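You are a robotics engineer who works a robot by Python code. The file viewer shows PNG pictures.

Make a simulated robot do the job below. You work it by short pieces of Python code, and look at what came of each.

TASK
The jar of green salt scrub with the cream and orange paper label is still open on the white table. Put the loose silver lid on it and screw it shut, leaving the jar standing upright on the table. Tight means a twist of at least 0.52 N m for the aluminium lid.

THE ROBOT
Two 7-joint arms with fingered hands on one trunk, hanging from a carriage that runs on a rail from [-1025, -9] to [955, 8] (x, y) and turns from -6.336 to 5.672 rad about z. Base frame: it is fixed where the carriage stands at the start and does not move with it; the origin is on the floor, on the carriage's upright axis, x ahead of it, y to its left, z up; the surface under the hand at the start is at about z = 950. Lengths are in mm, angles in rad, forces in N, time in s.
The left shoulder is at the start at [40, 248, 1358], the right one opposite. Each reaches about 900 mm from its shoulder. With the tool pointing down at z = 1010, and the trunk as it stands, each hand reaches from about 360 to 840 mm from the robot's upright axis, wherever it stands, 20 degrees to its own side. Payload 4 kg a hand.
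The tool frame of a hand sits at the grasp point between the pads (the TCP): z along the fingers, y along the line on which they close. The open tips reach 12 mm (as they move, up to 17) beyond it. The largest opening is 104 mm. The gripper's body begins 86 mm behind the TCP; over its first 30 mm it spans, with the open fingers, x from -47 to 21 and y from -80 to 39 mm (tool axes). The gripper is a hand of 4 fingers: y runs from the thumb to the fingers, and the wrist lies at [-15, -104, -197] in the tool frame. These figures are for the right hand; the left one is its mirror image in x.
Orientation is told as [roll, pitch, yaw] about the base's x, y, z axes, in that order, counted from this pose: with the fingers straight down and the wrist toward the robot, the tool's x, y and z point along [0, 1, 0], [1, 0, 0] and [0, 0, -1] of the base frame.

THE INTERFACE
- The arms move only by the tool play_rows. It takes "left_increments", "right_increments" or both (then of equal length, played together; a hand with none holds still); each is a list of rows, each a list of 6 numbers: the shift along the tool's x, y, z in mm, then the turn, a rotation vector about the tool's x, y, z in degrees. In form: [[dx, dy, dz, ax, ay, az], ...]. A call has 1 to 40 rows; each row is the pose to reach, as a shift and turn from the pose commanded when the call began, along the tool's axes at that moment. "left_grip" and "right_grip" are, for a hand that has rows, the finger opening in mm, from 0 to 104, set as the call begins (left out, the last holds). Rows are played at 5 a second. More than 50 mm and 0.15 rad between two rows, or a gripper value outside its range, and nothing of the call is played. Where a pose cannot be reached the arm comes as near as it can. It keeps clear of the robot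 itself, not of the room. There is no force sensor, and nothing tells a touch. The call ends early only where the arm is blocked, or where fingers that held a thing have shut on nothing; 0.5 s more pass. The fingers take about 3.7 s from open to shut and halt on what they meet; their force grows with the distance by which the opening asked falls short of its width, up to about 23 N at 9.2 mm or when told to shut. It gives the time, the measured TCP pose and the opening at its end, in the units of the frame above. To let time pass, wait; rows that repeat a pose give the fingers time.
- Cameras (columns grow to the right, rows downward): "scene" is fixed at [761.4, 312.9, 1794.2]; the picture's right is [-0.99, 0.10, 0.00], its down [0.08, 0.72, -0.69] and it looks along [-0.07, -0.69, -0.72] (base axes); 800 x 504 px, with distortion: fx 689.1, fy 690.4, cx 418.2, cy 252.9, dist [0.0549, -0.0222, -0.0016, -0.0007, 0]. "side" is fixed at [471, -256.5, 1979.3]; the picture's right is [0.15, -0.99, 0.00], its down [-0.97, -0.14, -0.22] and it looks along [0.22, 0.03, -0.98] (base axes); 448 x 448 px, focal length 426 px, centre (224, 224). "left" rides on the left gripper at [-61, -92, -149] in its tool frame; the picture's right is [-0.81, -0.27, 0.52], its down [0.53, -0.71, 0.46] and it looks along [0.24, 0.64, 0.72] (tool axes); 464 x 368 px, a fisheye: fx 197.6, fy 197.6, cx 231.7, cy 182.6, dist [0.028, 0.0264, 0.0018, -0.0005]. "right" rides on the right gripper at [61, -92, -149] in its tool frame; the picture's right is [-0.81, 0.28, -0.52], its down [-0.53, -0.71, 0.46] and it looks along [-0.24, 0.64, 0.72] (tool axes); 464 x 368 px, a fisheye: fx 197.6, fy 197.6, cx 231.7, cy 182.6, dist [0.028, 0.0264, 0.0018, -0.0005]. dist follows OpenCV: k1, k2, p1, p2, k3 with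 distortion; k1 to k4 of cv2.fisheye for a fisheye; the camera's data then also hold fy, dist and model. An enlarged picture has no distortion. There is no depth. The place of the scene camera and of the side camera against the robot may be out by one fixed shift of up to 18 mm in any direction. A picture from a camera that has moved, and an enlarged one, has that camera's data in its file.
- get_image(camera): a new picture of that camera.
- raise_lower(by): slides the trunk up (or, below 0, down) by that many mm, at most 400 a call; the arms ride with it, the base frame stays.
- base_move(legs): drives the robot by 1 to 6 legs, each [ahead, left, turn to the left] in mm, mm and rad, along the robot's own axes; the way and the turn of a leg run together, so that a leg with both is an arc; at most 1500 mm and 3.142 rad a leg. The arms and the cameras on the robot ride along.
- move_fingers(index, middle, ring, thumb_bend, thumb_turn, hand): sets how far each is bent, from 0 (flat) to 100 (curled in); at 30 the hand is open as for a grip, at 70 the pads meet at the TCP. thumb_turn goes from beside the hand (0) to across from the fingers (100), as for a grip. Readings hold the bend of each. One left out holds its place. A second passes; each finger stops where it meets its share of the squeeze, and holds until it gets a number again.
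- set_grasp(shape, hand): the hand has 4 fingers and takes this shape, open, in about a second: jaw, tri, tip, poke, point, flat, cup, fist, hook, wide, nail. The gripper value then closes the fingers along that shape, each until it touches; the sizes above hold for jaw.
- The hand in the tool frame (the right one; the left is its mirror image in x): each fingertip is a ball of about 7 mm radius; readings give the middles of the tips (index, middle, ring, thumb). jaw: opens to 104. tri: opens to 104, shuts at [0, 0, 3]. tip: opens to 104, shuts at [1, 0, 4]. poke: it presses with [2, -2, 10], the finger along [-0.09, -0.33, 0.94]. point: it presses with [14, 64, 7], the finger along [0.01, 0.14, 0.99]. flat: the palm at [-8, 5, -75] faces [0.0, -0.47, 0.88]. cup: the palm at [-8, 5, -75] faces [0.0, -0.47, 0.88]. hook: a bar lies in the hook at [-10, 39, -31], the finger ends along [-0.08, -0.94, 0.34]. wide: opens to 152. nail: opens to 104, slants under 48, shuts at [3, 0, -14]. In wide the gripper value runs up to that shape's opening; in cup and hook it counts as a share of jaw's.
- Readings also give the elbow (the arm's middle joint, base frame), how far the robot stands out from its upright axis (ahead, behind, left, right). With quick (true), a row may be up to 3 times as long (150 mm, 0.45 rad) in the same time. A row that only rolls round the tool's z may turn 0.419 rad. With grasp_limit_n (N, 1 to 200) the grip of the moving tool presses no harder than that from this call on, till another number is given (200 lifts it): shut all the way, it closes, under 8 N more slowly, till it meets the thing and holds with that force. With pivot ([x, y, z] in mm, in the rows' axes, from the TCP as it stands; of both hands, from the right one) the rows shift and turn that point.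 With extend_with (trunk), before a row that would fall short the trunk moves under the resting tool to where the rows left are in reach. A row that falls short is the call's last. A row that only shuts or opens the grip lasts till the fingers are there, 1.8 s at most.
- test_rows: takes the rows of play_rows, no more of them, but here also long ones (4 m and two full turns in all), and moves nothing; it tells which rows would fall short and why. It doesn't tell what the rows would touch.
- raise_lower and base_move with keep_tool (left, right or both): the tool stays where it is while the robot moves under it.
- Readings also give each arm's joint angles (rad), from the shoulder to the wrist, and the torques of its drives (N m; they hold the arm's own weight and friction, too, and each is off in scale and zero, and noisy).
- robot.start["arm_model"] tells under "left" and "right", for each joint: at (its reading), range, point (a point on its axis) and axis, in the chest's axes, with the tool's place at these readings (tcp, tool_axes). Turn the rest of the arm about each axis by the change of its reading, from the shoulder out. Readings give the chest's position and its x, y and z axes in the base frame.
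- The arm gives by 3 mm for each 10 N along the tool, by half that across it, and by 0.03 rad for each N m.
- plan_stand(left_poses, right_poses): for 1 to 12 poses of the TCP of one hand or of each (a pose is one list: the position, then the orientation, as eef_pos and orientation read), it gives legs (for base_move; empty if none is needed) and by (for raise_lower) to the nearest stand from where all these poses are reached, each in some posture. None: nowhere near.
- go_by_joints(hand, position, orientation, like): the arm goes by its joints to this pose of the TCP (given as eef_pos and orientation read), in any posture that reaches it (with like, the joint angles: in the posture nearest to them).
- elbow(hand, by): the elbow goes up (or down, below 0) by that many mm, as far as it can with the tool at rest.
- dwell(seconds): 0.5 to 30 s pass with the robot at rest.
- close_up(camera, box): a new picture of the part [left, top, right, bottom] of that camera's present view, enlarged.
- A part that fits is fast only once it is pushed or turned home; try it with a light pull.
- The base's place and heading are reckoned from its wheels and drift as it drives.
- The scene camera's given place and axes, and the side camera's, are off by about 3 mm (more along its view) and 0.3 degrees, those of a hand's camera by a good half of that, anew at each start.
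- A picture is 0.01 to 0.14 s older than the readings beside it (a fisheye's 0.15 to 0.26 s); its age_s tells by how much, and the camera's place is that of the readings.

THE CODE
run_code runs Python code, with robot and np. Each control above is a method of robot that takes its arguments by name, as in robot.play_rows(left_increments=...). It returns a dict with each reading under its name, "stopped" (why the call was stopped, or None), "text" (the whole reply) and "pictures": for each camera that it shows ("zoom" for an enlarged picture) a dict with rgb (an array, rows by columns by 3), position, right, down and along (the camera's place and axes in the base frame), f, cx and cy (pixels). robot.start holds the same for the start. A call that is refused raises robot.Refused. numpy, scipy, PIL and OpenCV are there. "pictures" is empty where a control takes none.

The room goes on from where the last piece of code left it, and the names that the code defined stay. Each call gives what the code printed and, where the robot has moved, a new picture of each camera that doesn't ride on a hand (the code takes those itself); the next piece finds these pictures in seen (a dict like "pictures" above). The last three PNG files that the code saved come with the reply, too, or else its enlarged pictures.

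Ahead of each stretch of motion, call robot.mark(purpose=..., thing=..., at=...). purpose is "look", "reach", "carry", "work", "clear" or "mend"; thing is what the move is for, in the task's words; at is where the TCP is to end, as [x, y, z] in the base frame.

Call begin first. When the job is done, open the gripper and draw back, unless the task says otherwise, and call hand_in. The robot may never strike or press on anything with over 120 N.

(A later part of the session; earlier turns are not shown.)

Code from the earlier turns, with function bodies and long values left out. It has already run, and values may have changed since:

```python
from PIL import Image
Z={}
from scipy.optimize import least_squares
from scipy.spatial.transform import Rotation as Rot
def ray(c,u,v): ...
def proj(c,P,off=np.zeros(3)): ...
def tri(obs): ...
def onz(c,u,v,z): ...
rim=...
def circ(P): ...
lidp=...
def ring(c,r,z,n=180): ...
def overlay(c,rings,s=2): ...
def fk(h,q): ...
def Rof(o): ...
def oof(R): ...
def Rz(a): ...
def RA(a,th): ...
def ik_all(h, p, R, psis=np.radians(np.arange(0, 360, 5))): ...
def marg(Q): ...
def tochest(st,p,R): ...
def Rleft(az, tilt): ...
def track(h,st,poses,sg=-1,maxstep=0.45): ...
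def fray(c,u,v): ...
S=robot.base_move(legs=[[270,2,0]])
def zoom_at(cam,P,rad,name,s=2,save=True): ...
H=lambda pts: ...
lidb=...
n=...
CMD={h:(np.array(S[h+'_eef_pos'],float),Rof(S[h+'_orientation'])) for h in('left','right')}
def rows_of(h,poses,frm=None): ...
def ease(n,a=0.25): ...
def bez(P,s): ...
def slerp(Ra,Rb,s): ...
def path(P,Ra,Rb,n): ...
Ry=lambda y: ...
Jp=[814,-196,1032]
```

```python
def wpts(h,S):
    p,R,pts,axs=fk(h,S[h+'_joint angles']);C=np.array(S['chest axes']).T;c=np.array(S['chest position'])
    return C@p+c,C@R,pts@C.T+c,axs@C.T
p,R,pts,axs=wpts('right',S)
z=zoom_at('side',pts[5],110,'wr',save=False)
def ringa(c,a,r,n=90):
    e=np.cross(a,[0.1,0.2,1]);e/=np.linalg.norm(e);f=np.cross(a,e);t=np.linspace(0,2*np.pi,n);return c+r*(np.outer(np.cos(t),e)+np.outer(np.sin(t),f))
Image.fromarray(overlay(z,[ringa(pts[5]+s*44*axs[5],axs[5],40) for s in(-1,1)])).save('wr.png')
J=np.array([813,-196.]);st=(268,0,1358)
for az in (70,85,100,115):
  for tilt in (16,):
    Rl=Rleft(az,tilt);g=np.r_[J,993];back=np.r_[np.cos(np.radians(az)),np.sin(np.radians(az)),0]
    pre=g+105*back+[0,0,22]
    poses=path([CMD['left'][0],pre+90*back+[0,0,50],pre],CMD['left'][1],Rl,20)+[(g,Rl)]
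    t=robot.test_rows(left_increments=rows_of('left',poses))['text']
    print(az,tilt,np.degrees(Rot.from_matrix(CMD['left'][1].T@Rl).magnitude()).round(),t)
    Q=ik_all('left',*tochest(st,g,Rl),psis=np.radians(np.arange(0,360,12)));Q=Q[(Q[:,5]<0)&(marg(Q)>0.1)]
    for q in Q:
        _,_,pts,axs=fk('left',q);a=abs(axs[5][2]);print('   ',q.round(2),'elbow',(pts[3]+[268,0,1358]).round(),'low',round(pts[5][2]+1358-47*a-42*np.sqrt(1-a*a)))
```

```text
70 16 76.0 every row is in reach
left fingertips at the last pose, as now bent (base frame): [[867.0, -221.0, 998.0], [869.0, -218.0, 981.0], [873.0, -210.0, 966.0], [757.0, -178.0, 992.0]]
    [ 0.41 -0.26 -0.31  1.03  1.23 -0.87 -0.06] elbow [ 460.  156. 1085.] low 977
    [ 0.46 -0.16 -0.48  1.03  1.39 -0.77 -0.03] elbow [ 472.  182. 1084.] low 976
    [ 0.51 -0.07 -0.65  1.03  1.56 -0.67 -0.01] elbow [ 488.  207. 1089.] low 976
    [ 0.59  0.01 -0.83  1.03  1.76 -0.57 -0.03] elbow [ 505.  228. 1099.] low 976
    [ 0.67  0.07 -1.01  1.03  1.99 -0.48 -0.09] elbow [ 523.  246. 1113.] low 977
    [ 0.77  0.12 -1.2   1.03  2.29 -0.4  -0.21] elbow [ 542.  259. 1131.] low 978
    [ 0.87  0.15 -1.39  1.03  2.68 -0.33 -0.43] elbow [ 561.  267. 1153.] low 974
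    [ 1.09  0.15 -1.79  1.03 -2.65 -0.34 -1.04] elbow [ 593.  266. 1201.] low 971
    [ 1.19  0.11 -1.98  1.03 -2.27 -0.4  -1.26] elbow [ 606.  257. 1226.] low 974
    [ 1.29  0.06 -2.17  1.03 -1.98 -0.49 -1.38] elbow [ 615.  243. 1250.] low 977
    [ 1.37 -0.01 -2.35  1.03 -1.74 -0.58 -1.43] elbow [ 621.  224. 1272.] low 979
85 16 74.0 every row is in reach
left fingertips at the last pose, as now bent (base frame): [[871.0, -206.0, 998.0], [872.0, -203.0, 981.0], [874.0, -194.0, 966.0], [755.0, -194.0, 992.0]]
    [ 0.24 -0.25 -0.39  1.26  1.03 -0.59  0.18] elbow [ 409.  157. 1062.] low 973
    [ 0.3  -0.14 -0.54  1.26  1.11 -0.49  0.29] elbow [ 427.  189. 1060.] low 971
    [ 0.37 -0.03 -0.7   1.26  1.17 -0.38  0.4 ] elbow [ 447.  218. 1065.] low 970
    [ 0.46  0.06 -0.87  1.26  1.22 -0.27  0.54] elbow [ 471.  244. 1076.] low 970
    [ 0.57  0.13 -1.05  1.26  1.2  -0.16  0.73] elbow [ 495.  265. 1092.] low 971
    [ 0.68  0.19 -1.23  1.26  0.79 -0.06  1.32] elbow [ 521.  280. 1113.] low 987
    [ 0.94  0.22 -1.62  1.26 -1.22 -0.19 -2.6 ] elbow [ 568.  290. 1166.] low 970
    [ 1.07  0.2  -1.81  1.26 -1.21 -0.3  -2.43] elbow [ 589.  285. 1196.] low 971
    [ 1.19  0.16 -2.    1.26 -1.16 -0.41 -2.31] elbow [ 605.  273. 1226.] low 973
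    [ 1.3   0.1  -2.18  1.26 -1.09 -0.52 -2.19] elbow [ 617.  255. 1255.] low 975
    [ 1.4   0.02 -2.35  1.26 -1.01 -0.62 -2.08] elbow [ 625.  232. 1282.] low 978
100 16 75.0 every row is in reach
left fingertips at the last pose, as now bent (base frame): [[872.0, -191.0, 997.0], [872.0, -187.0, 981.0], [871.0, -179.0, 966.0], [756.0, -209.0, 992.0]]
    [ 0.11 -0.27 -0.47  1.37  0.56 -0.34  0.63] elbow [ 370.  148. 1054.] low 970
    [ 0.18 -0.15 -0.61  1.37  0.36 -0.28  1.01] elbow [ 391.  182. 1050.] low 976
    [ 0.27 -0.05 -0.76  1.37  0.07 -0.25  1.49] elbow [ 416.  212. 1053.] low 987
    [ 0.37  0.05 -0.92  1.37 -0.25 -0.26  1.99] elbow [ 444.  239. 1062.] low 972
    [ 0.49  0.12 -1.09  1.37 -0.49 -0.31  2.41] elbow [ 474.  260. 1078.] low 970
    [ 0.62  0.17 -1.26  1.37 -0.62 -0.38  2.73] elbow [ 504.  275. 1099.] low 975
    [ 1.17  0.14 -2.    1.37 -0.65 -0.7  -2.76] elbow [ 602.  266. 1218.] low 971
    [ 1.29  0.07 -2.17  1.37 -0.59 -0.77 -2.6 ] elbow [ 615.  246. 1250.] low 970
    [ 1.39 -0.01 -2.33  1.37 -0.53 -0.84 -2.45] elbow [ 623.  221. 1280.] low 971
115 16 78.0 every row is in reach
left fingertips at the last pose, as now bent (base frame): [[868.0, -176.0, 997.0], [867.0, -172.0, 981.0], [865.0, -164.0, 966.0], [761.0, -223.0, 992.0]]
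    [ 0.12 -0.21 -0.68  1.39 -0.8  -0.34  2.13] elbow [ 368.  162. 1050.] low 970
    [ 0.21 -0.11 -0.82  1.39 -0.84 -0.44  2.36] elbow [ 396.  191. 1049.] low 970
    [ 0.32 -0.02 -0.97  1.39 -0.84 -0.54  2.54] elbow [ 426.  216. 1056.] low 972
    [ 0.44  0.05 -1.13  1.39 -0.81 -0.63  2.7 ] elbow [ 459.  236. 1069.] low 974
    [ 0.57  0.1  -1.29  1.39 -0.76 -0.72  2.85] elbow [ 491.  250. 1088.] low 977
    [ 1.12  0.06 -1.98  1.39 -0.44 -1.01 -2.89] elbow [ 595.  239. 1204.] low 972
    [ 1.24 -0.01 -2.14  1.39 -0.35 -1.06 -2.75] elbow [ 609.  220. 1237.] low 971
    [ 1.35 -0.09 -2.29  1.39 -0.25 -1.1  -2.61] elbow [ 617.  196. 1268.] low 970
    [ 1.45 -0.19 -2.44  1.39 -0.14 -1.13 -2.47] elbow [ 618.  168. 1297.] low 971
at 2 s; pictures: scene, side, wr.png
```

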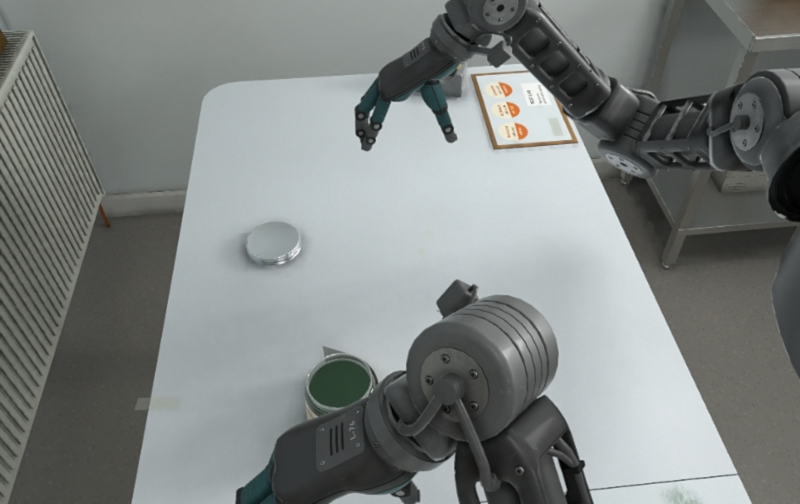

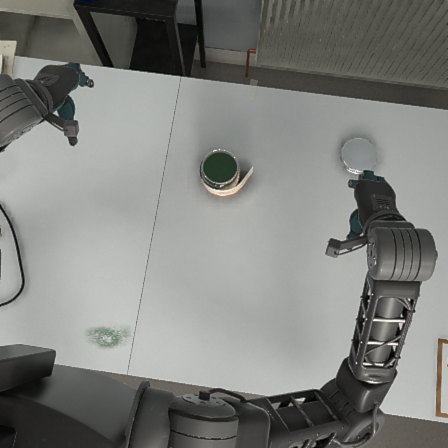

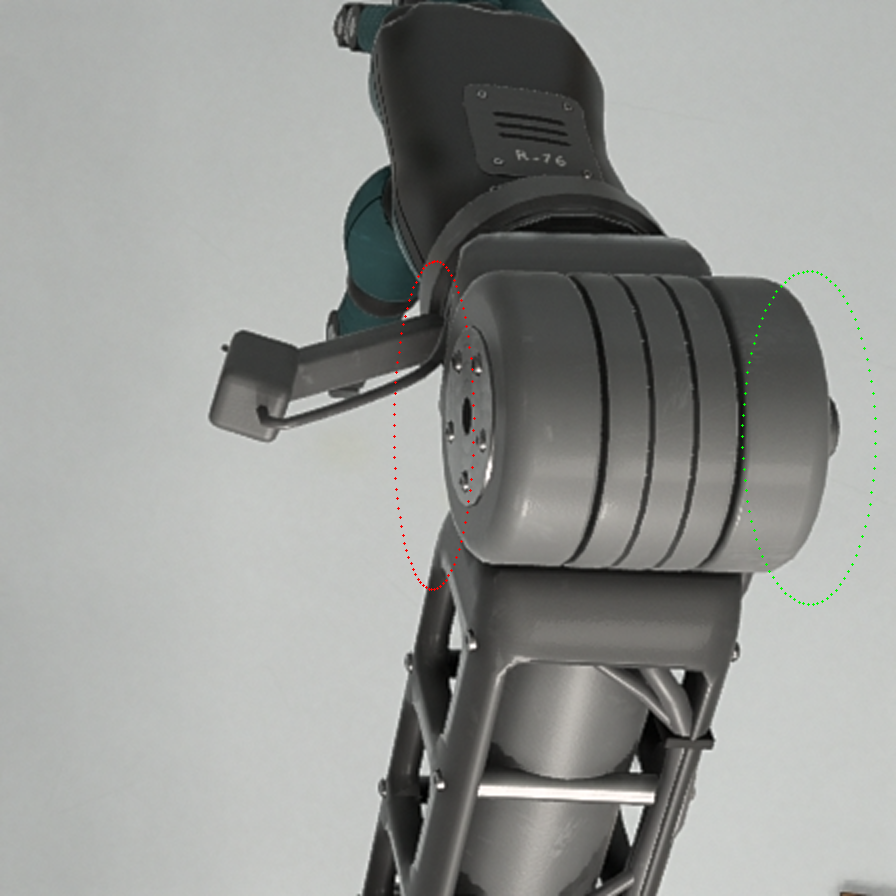

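```python
LOG=[]
def show(S,hs=('left','right')):
    print('t',S['t'],'stopped',S['stopped'],'chest',S['chest position'])
    for h in hs:
        print(h,S[h+'_eef_pos'],S[h+'_orientation'],'w',S[h+'_grip_width'],'bend',S[h+'_bend'],'\n  tips',S[h+'_fingertips'],'\n  q',S[h+'_joint angles'],'tau',S[h+'_joint torques'],'elbow',S[h+'_elbow'])
        print('  err',(np.array(S[h+'_eef_pos'])-CMD[h][0]).round(1),np.degrees(Rot.from_matrix(Rof(S[h+'_orientation'])@CMD[h][1].T).as_rotvec()).round(2))
def play(left=None,right=None,test=False,**kw):
    global S
    a={}
    if left: a['left_increments']=rows_of('left',left)
    if right: a['right_increments']=rows_of('right',right)
    if test: return robot.test_rows(**a)['text']
    S=robot.play_rows(**a,**kw);LOG.append(S)
    if left: CMD['left']=(np.array(left[-1][0],float),left[-1][1])
    if right: CMD['right']=(np.array(right[-1][0],float),right[-1][1])
    extra=[l for l in S['text'].split('\n') if not l.startswith(('t:','left_','right_','trunk','robot x','stands','chest'))]
    if extra: print('NOTE',extra)
    return S
AZ,TILT=75,14
Rl=Rleft(AZ,TILT);back=np.r_[np.cos(np.radians(AZ)),np.sin(np.radians(AZ)),0]
gL=np.r_[J,993];preL=gL+85*back+[0,0,17]
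pl=path([CMD['left'][0],preL+80*back+[0,0,35],preL],CMD['left'][1],Rl,16)
preR=np.array([919,-526,1003.])
pr=path([CMD['right'][0],preR+[-30,8,100],preR],CMD['right'][1],Ry(0),16)
t=play(pl,pr,test=True);print(t)
if 'short' not in t:
    robot.mark(purpose='reach',thing='the jar of green salt scrub',at=list(map(float,gL)))
    S=robot.set_grasp(shape='wide',hand='left');print(S['left_fingertips'],S['left_grip_width'])
    robot.mark(purpose='reach',thing='the loose silver lid (right hand) and the jar (left hand)',at=list(preR))
    play(pl,pr);show(S)
    zoom_at('right',[919,-531,960],70,'lid_r2');zoom_at('left',[813,-196,995],85,'jar_l2')
```

```text
every row is in reach
left fingertips at the last pose, as now bent (base frame): [[890.0, -134.0, 1015.0], [892.0, -131.0, 998.0], [895.0, -123.0, 982.0], [778.0, -101.0, 1009.0]]
right fingertips at the last pose, as now bent (base frame): [[978.0, -520.0, 1000.0], [979.0, -537.0, 999.0], [979.0, -554.0, 1003.0], [861.0, -526.0, 1001.0]]
[[-5.9, 81.6, -13.5], [10.8, 82.0, -13.6], [27.4, 81.9, -15.2], [1.0, -83.0, -13.4]] 149.8
NOTE ["left joints allow a turn about the tool's z of: [0.873, -2.094]", "right joints allow a turn about the tool's z of: [1.92, -0.698]"]
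t 6.7 stopped None chest [268.5, 2.9, 1359.2]
left [836.1, -115.5, 1008.8] [-1.324, -0.002, -0.262] w 150.8 bend [14.0, 16.0, 13.0, 0.0, 100.0] 
  tips [[-6.1, 82.9, -14.3], [11.2, 82.7, -12.9], [27.8, 83.7, -17.4], [0.1, -84.0, -14.9]] 
  q [0.457, 0.099, -0.602, 1.215, 1.606, -0.674, 0.07] tau [14.66, -4.14, 3.8, 8.42, 0.36, 0.46, 0.04] elbow [478.9, 261.6, 1079.0]
  err [ 1.1 -1.6 -1.2] [ 0.11 -0.15 -0.01]
right [918.7, -526.5, 1000.9] [0.002, 0.001, -0.001] w 103.9 bend [30.0, 30.0, 30.0, 30.0, 97.0] 
  tips [[5.6, 58.3, 3.0], [-11.3, 58.3, 4.0], [-28.0, 59.0, -0.9], [0.3, -59.0, 2.4]] 
  q [0.597, 0.677, -0.091, 1.112, 0.761, -1.115, -0.241] tau [15.37, 10.24, 3.36, 7.11, 0.14, 0.57, -0.07] elbow [477.7, -446.6, 1162.1]
  err [-0.3 -0.5 -2.1] [ 0.11  0.06 -0.06]
at 7 s; pictures: scene, side, lid_r2.png, jar_l2.png
```

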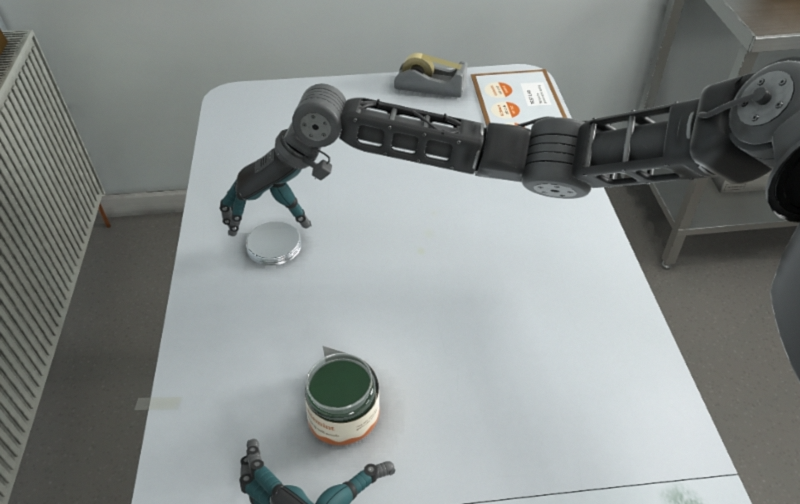

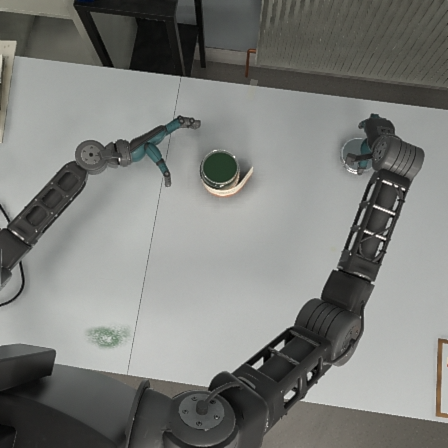

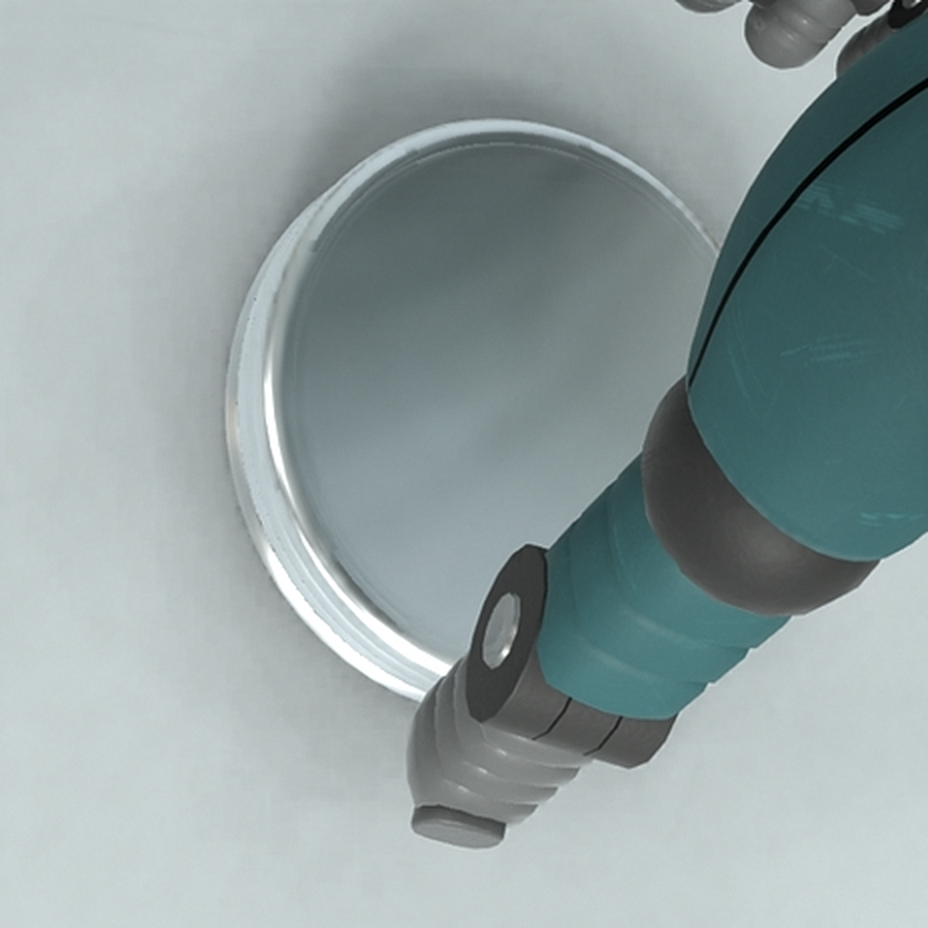

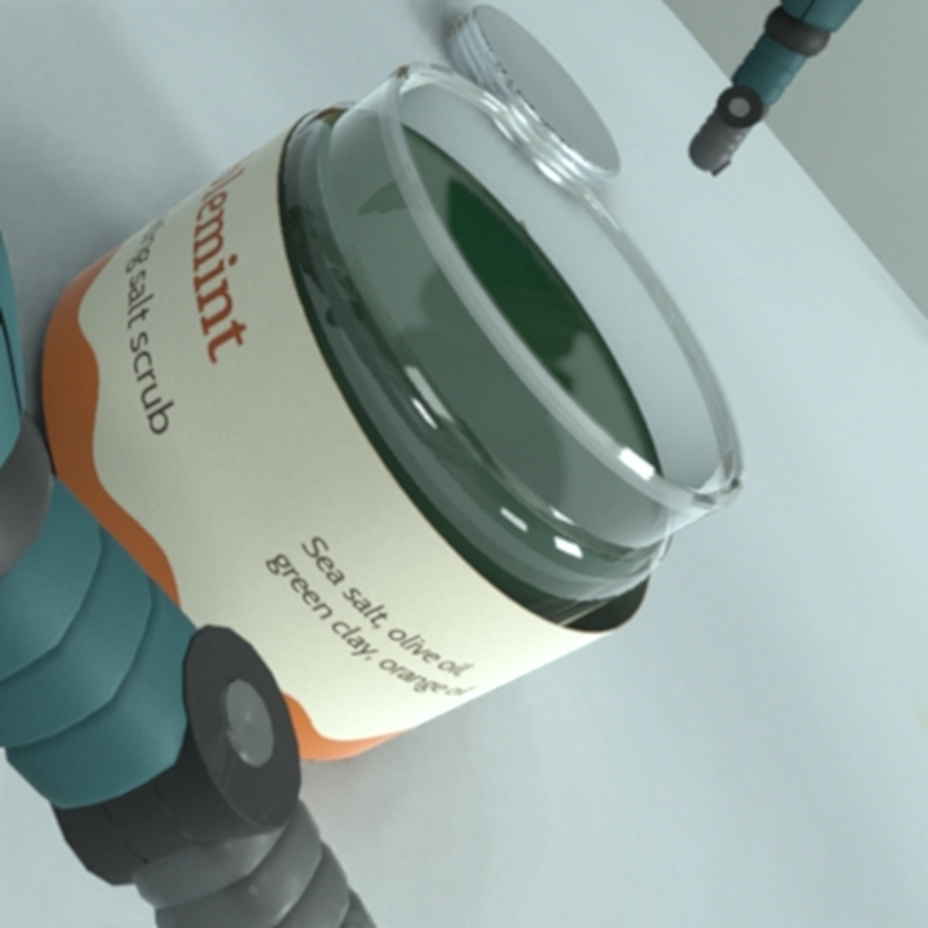

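```python
lidb['lid_r2']=H([(226,410),(232,340),(255,270),(290,222),(234,480),(255,545),(290,605),(340,659),(400,695)])
lidp['lid_r2']=H([(400,141),(450,123),(500,119),(560,127),(620,152),(680,198),(718,243),(264,400),(272,310),(300,235),(280,505),(330,590),(400,651)])
for z in (948,951,954): print('bottom',z,np.round(circ(np.array([onz(Z['lid_r2'],u,v,z) for u,v in lidb['lid_r2']])),1))
for z in (963,966,969): print('top',z,np.round(circ(np.array([onz(Z['lid_r2'],u,v,z) for u,v in lidp['lid_r2']])),1))
rim['jar_l2']=H([(392,76),(412,64),(460,75),(520,113),(600,190),(670,280),(720,375),(743,465),(730,500),(690,508),(630,478),(560,418),(490,335),(425,225),(390,140)])
def radres(c,pts,x,y,z,r):
    return [np.hypot(*(onz(c,u,v,z)[:2]-[x,y]))-r for u,v in pts]
def pixres(c,pts,x,y,z,r):
    uv=proj(c,ring([x,y],r,z,1440));D=np.linalg.norm(uv[None]-np.array(pts)[:,None],axis=2).min(1)
    sg=np.sign(radres(c,pts,x,y,z,r));dep=(np.array([x,y,z])-c['position'])@c['along']
    return list(sg*D*dep/c['f'])
f=least_squares(lambda p:sum([radres(Z[n],lidb[n],*p) for n in ('lid_r1','lid_r2')],[]),[919,-531,951,45.7]);print('lid bottom',f.x.round(1),f.fun.std())
f=least_squares(lambda p:sum([radres(Z[n],lidp[n],*p) for n in ('lid_r1','lid_r2')],[]),[919,-531,966,44.7]);print('lid top',f.x.round(1),f.fun.std())
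f=least_squares(lambda p:sum([pixres(Z[n],rim[n],*p) for n in ('jar_l1','jar_l2')],[]),[813,-196,1032,43],diff_step=1e-4);print('rim L',f.x.round(1),f.fun.std())
z=zoom_at('left',[919,-531,975],75,'lid_l2',save=False)
def tipsb(h,S): return np.array(S[h+'_eef_pos'])+np.array(S[h+'_fingertips'])@Rof(S[h+'_orientation']).T
def ball(c,p,r=7):
    a=p-c['position'];return ringa(p,a/np.linalg.norm(a),r,30)
Image.fromarray(overlay(z,[ring([919,-531.5],45.7,951),ring([919,-531.5],44.3,966)]+[ball(z,p) for p in tipsb('right',S)],3)).save('o1.png')
z=Z['jar_l2'];Image.fromarray(overlay(z,[ring(f.x,43,f.x[2]),ring(f.x,43,1019),ring(f.x,46.5,1013),ring(f.x,46.5,1006),ring(f.x,46.5,951)],3)).save('o2.png')
```

```text
bottom 948 [ 921.5 -532.6   47.2    0.1]
bottom 951 [ 920.1 -531.6   46.5    0.1]
bottom 954 [ 918.7 -530.6   45.8    0.1]
top 963 [ 920.  -531.6   44.8    0.2]
top 966 [ 918.5 -530.6   44.1    0.2]
top 969 [ 917.1 -529.5   43.4    0.2]
lid bottom [ 919.8 -531.5  950.7   46.2] 0.2518624076467324
lid top [ 917.5 -530.5  967.9   44. ] 0.3437047922498607
rim L [ 812.4 -195.6 1032.2   42.6] 0.759669508223601
at 7 s; pictures: o1.png, o2.png
```

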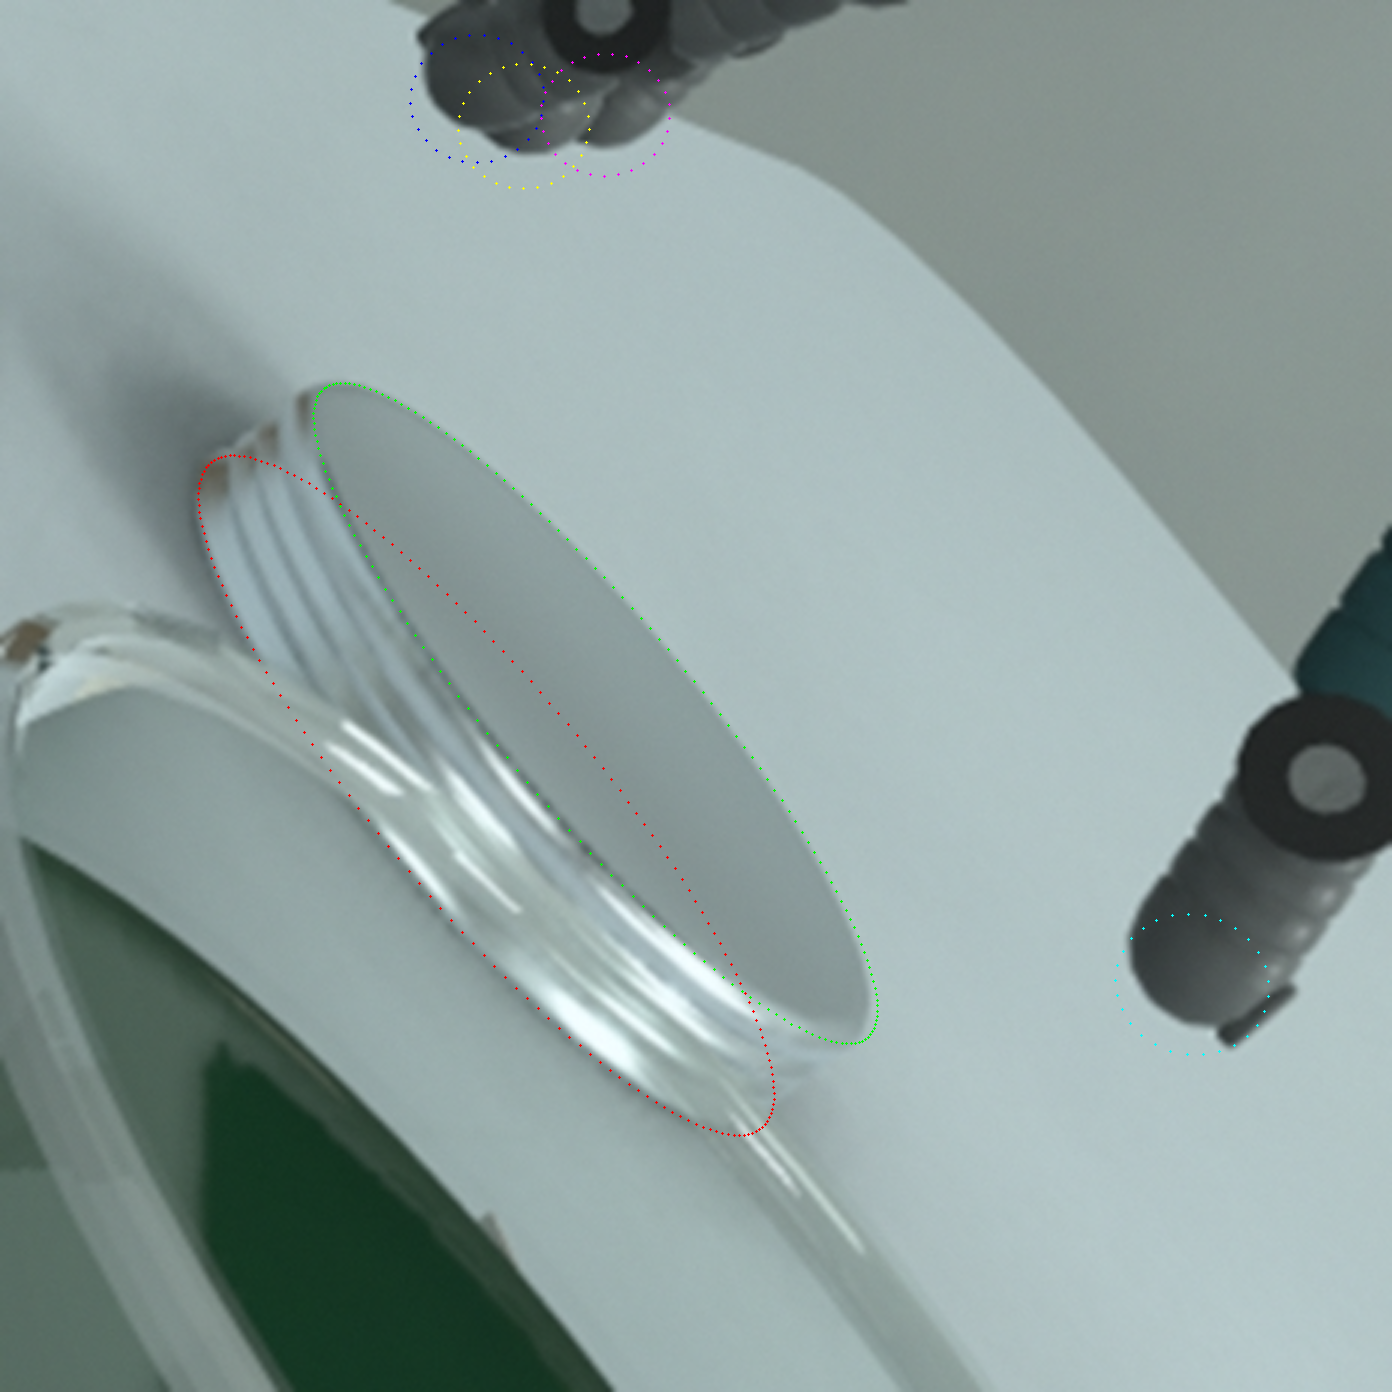

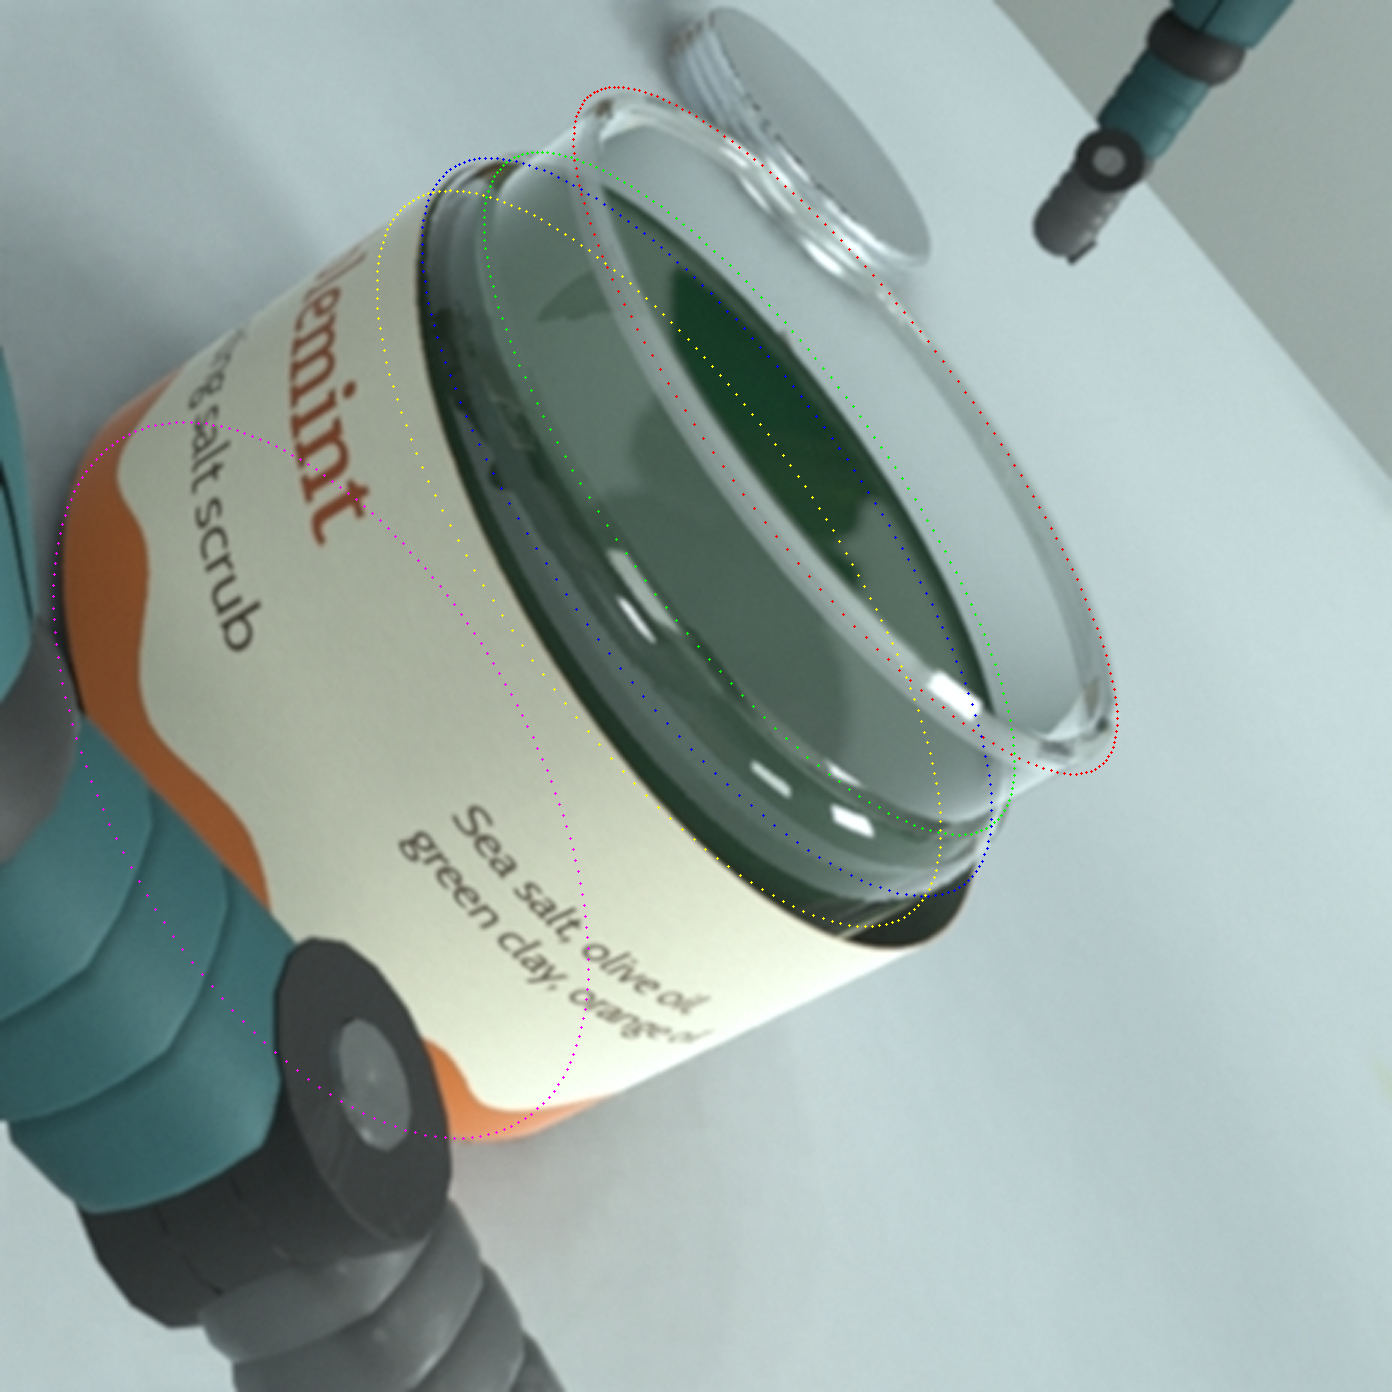

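```python
z=zoom_at('right',[919,-526,995],80,'tip_r2',save=False)
Image.fromarray(overlay(z,[ring([919,-531.5],45.7,951),ring([919,-531.5],44.3,966)]+[ball(z,p) for p in tipsb('right',S)],3)).save('o1.png')
z=zoom_at('scene',[919,-528,985],60,'tip_s2',save=False)
Image.fromarray(overlay(z,[ring([919,-531.5],45.7,951),ring([919,-531.5],44.3,966)]+[ball(z,p) for p in tipsb('right',S)],2)).save('o2.png')
z=zoom_at('scene',[830,-130,1010],80,'tip_sl2',save=False)
Image.fromarray(overlay(z,[ring([813,-196],42.6,1032),ring([813,-196],46.5,951)]+[ball(z,p) for p in tipsb('left',S)],2)).save('o3.png')
```

```text
at 7 s; pictures: o1.png, o2.png, o3.png
```

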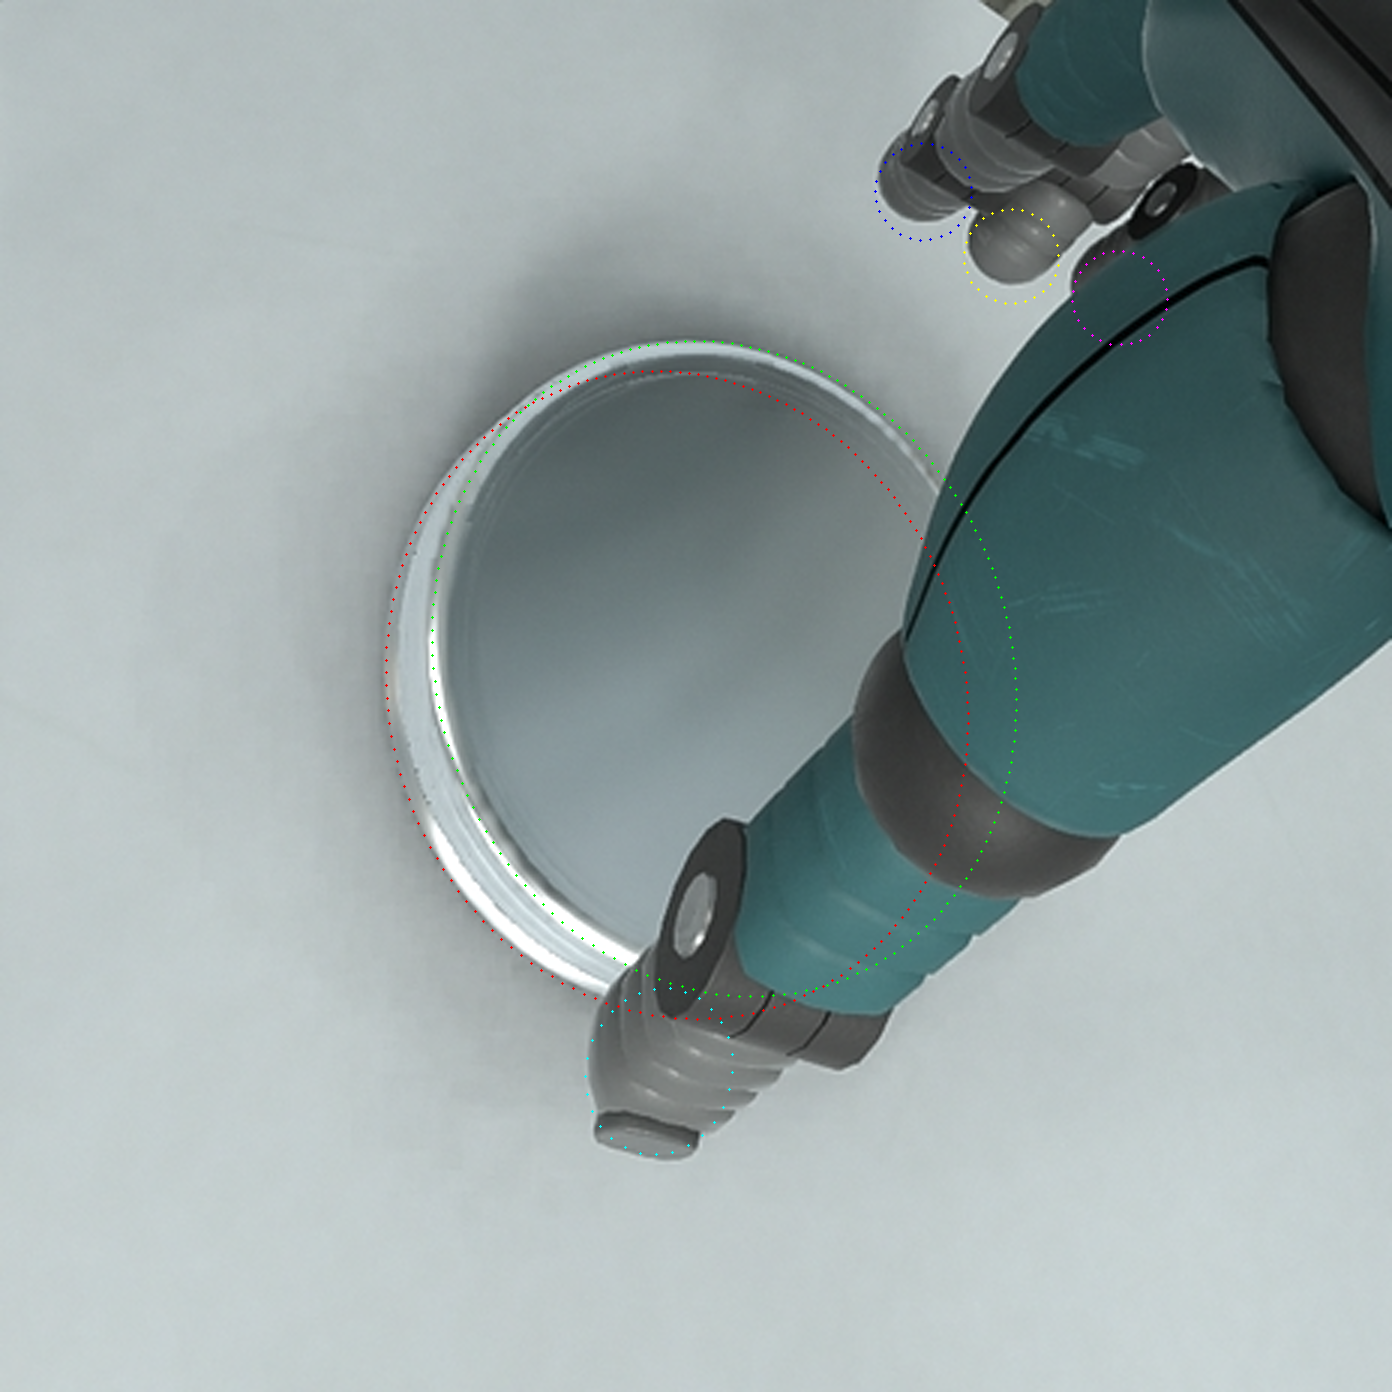

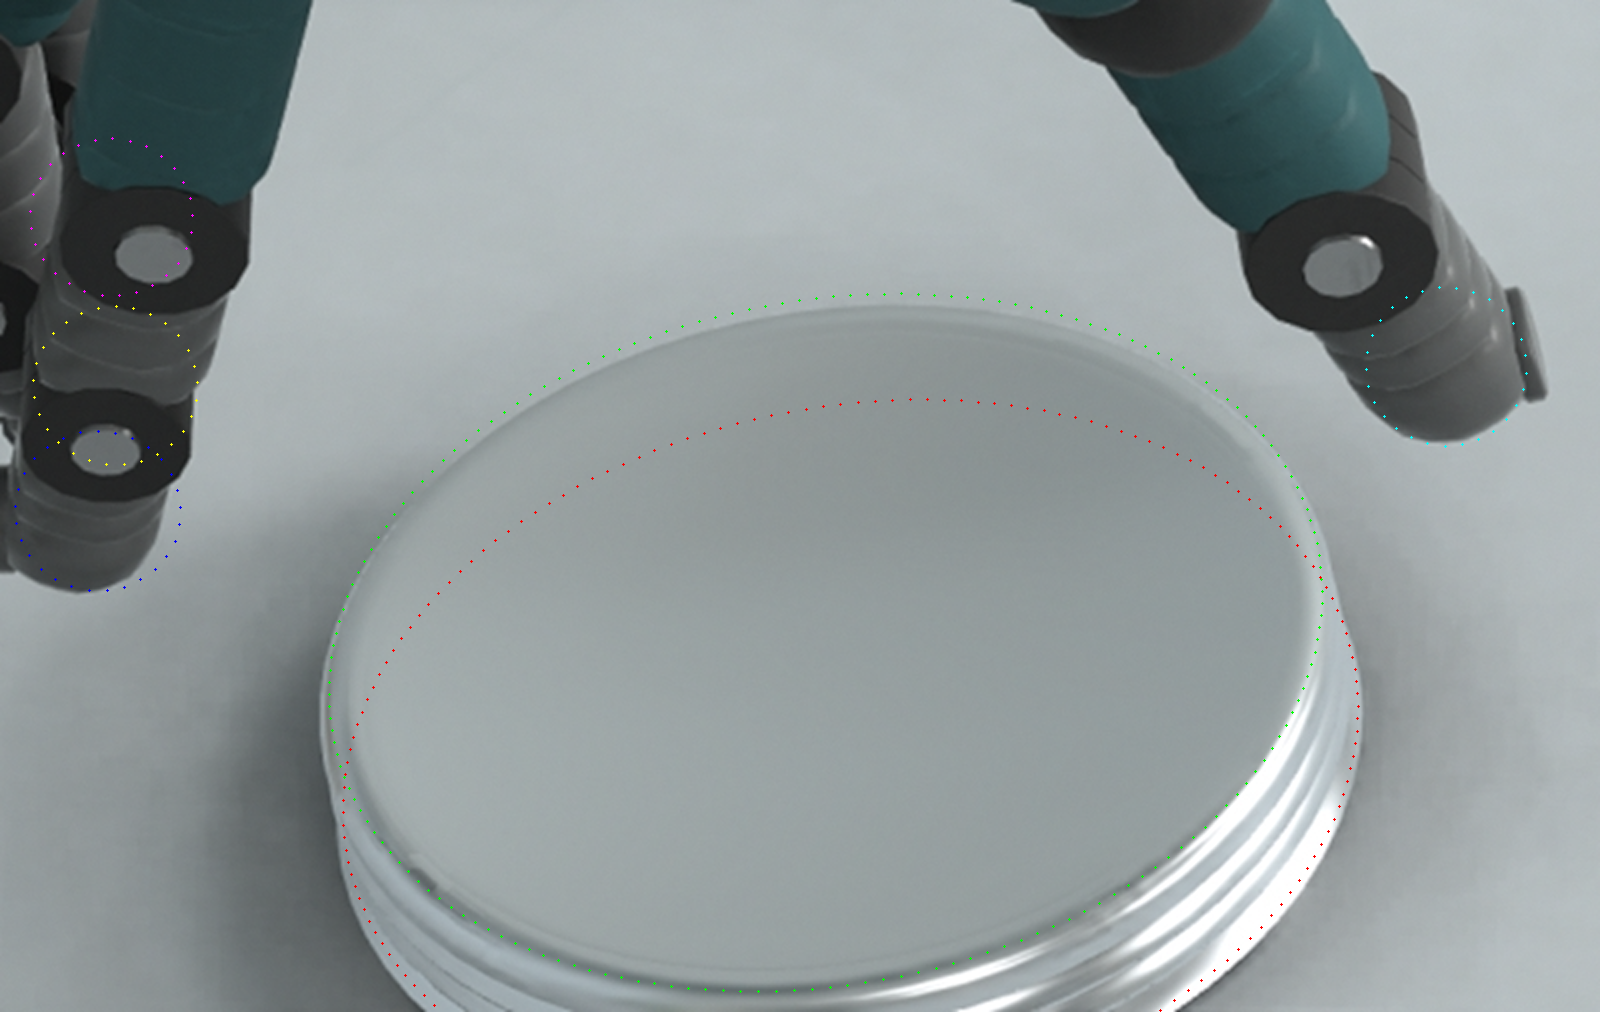

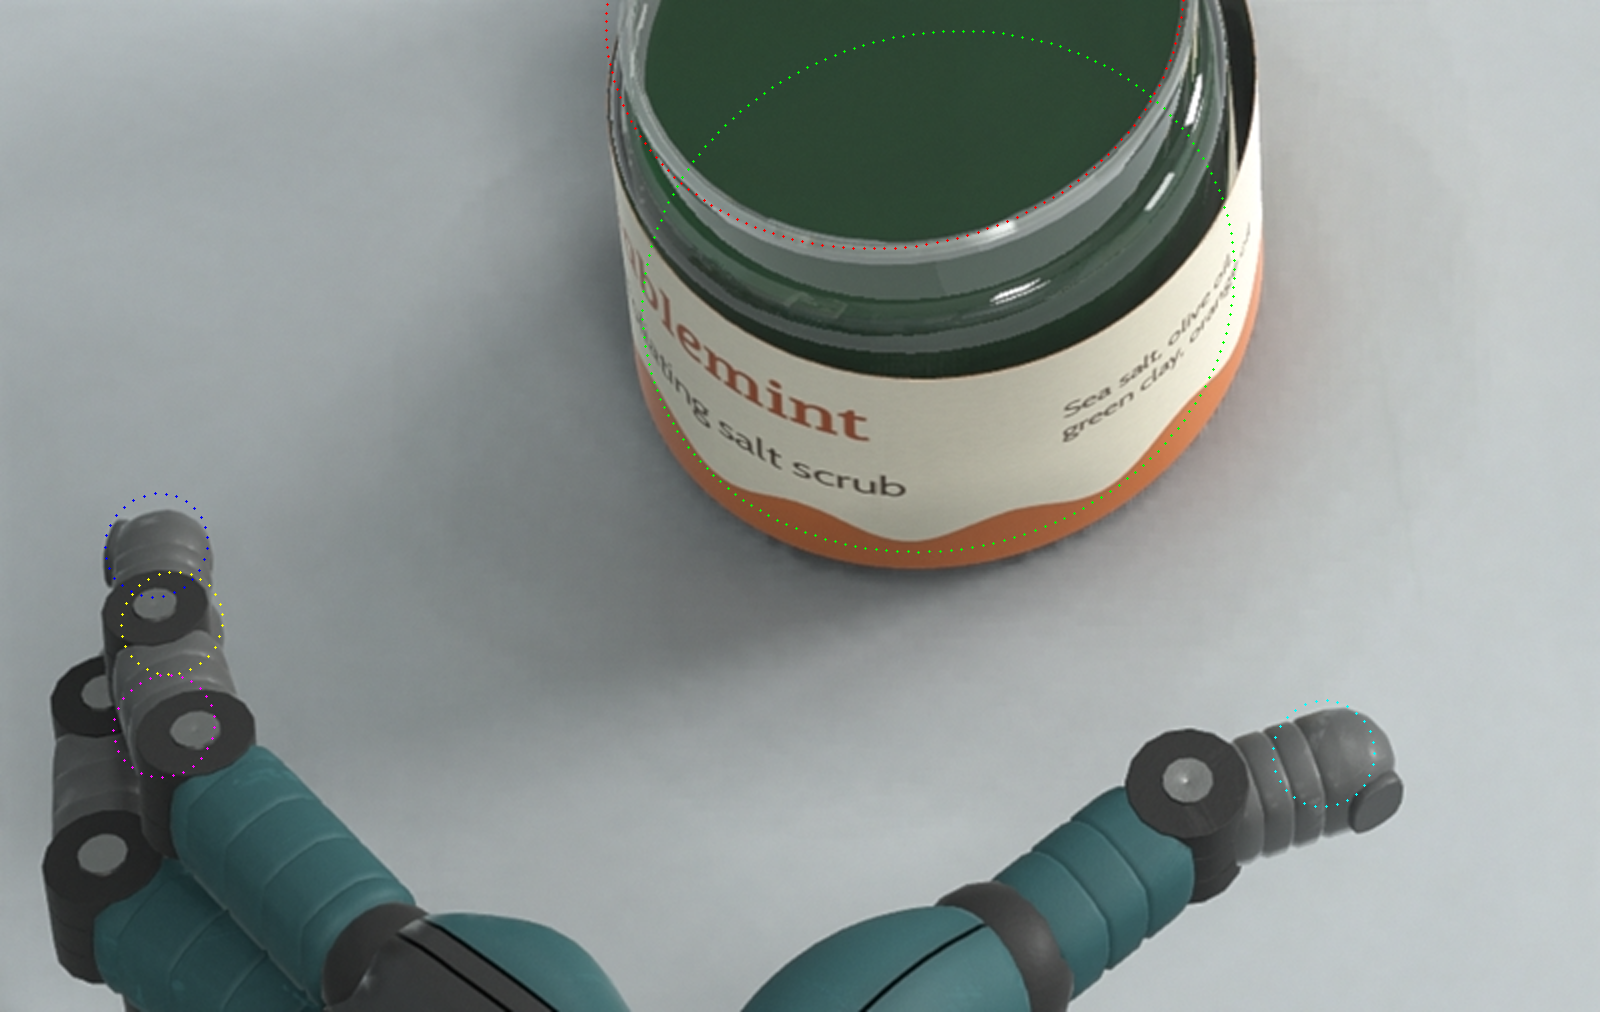

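```python
def tool(h,P,S_=None):
    S_=S_ or S;return (np.array(P)-S_[h+'_eef_pos'])@Rof(S_[h+'_orientation'])
for n,a,b in [('iDIP',(926,121),(105,450)),('iPIP',(1001,56),(153,253)),('tIP',(693,913),(1343,265))]:
    P,res=tri([(Z['tip_r2'],a[0]/3,a[1]/3),(Z['tip_s2'],b[0]/2,b[1]/2)]);print(n,tool('right',P).round(1),res)
z=zoom_at('left',[915,-526,1040],95,'hand_l2',save=False)
def tb(h,P): return np.array(S[h+'_eef_pos'])+np.array(P)@Rof(S[h+'_orientation']).T
t=np.linspace(0,2*np.pi,120)
Image.fromarray(overlay(z,[tb('right',np.c_[0*t,yc+47*np.cos(t),zc-3+47*np.sin(t)]) for yc,zc in [(0,0),(0,8)]],2)).save('o1.png')
z=zoom_at('side',[836,-70,1020],110,'hand_sd2',save=False)
Image.fromarray(overlay(z,[tb('left',np.c_[0*t,yc+48*np.cos(t),zc+48*np.sin(t)]) for yc,zc in [(0,0),(0,-10)]]+[ball(z,p) for p in tipsb('left',S)],2)).save('o2.png')
```

```text
iDIP [ 14.7  54.  -12.9] [0.1 0.1]
iPIP [ 17.1  45.  -37.4] [0. 0.]
tIP [ 12.  -52.6 -21.8] [0.6 0.6]
at 7 s; pictures: o1.png, o2.png
```

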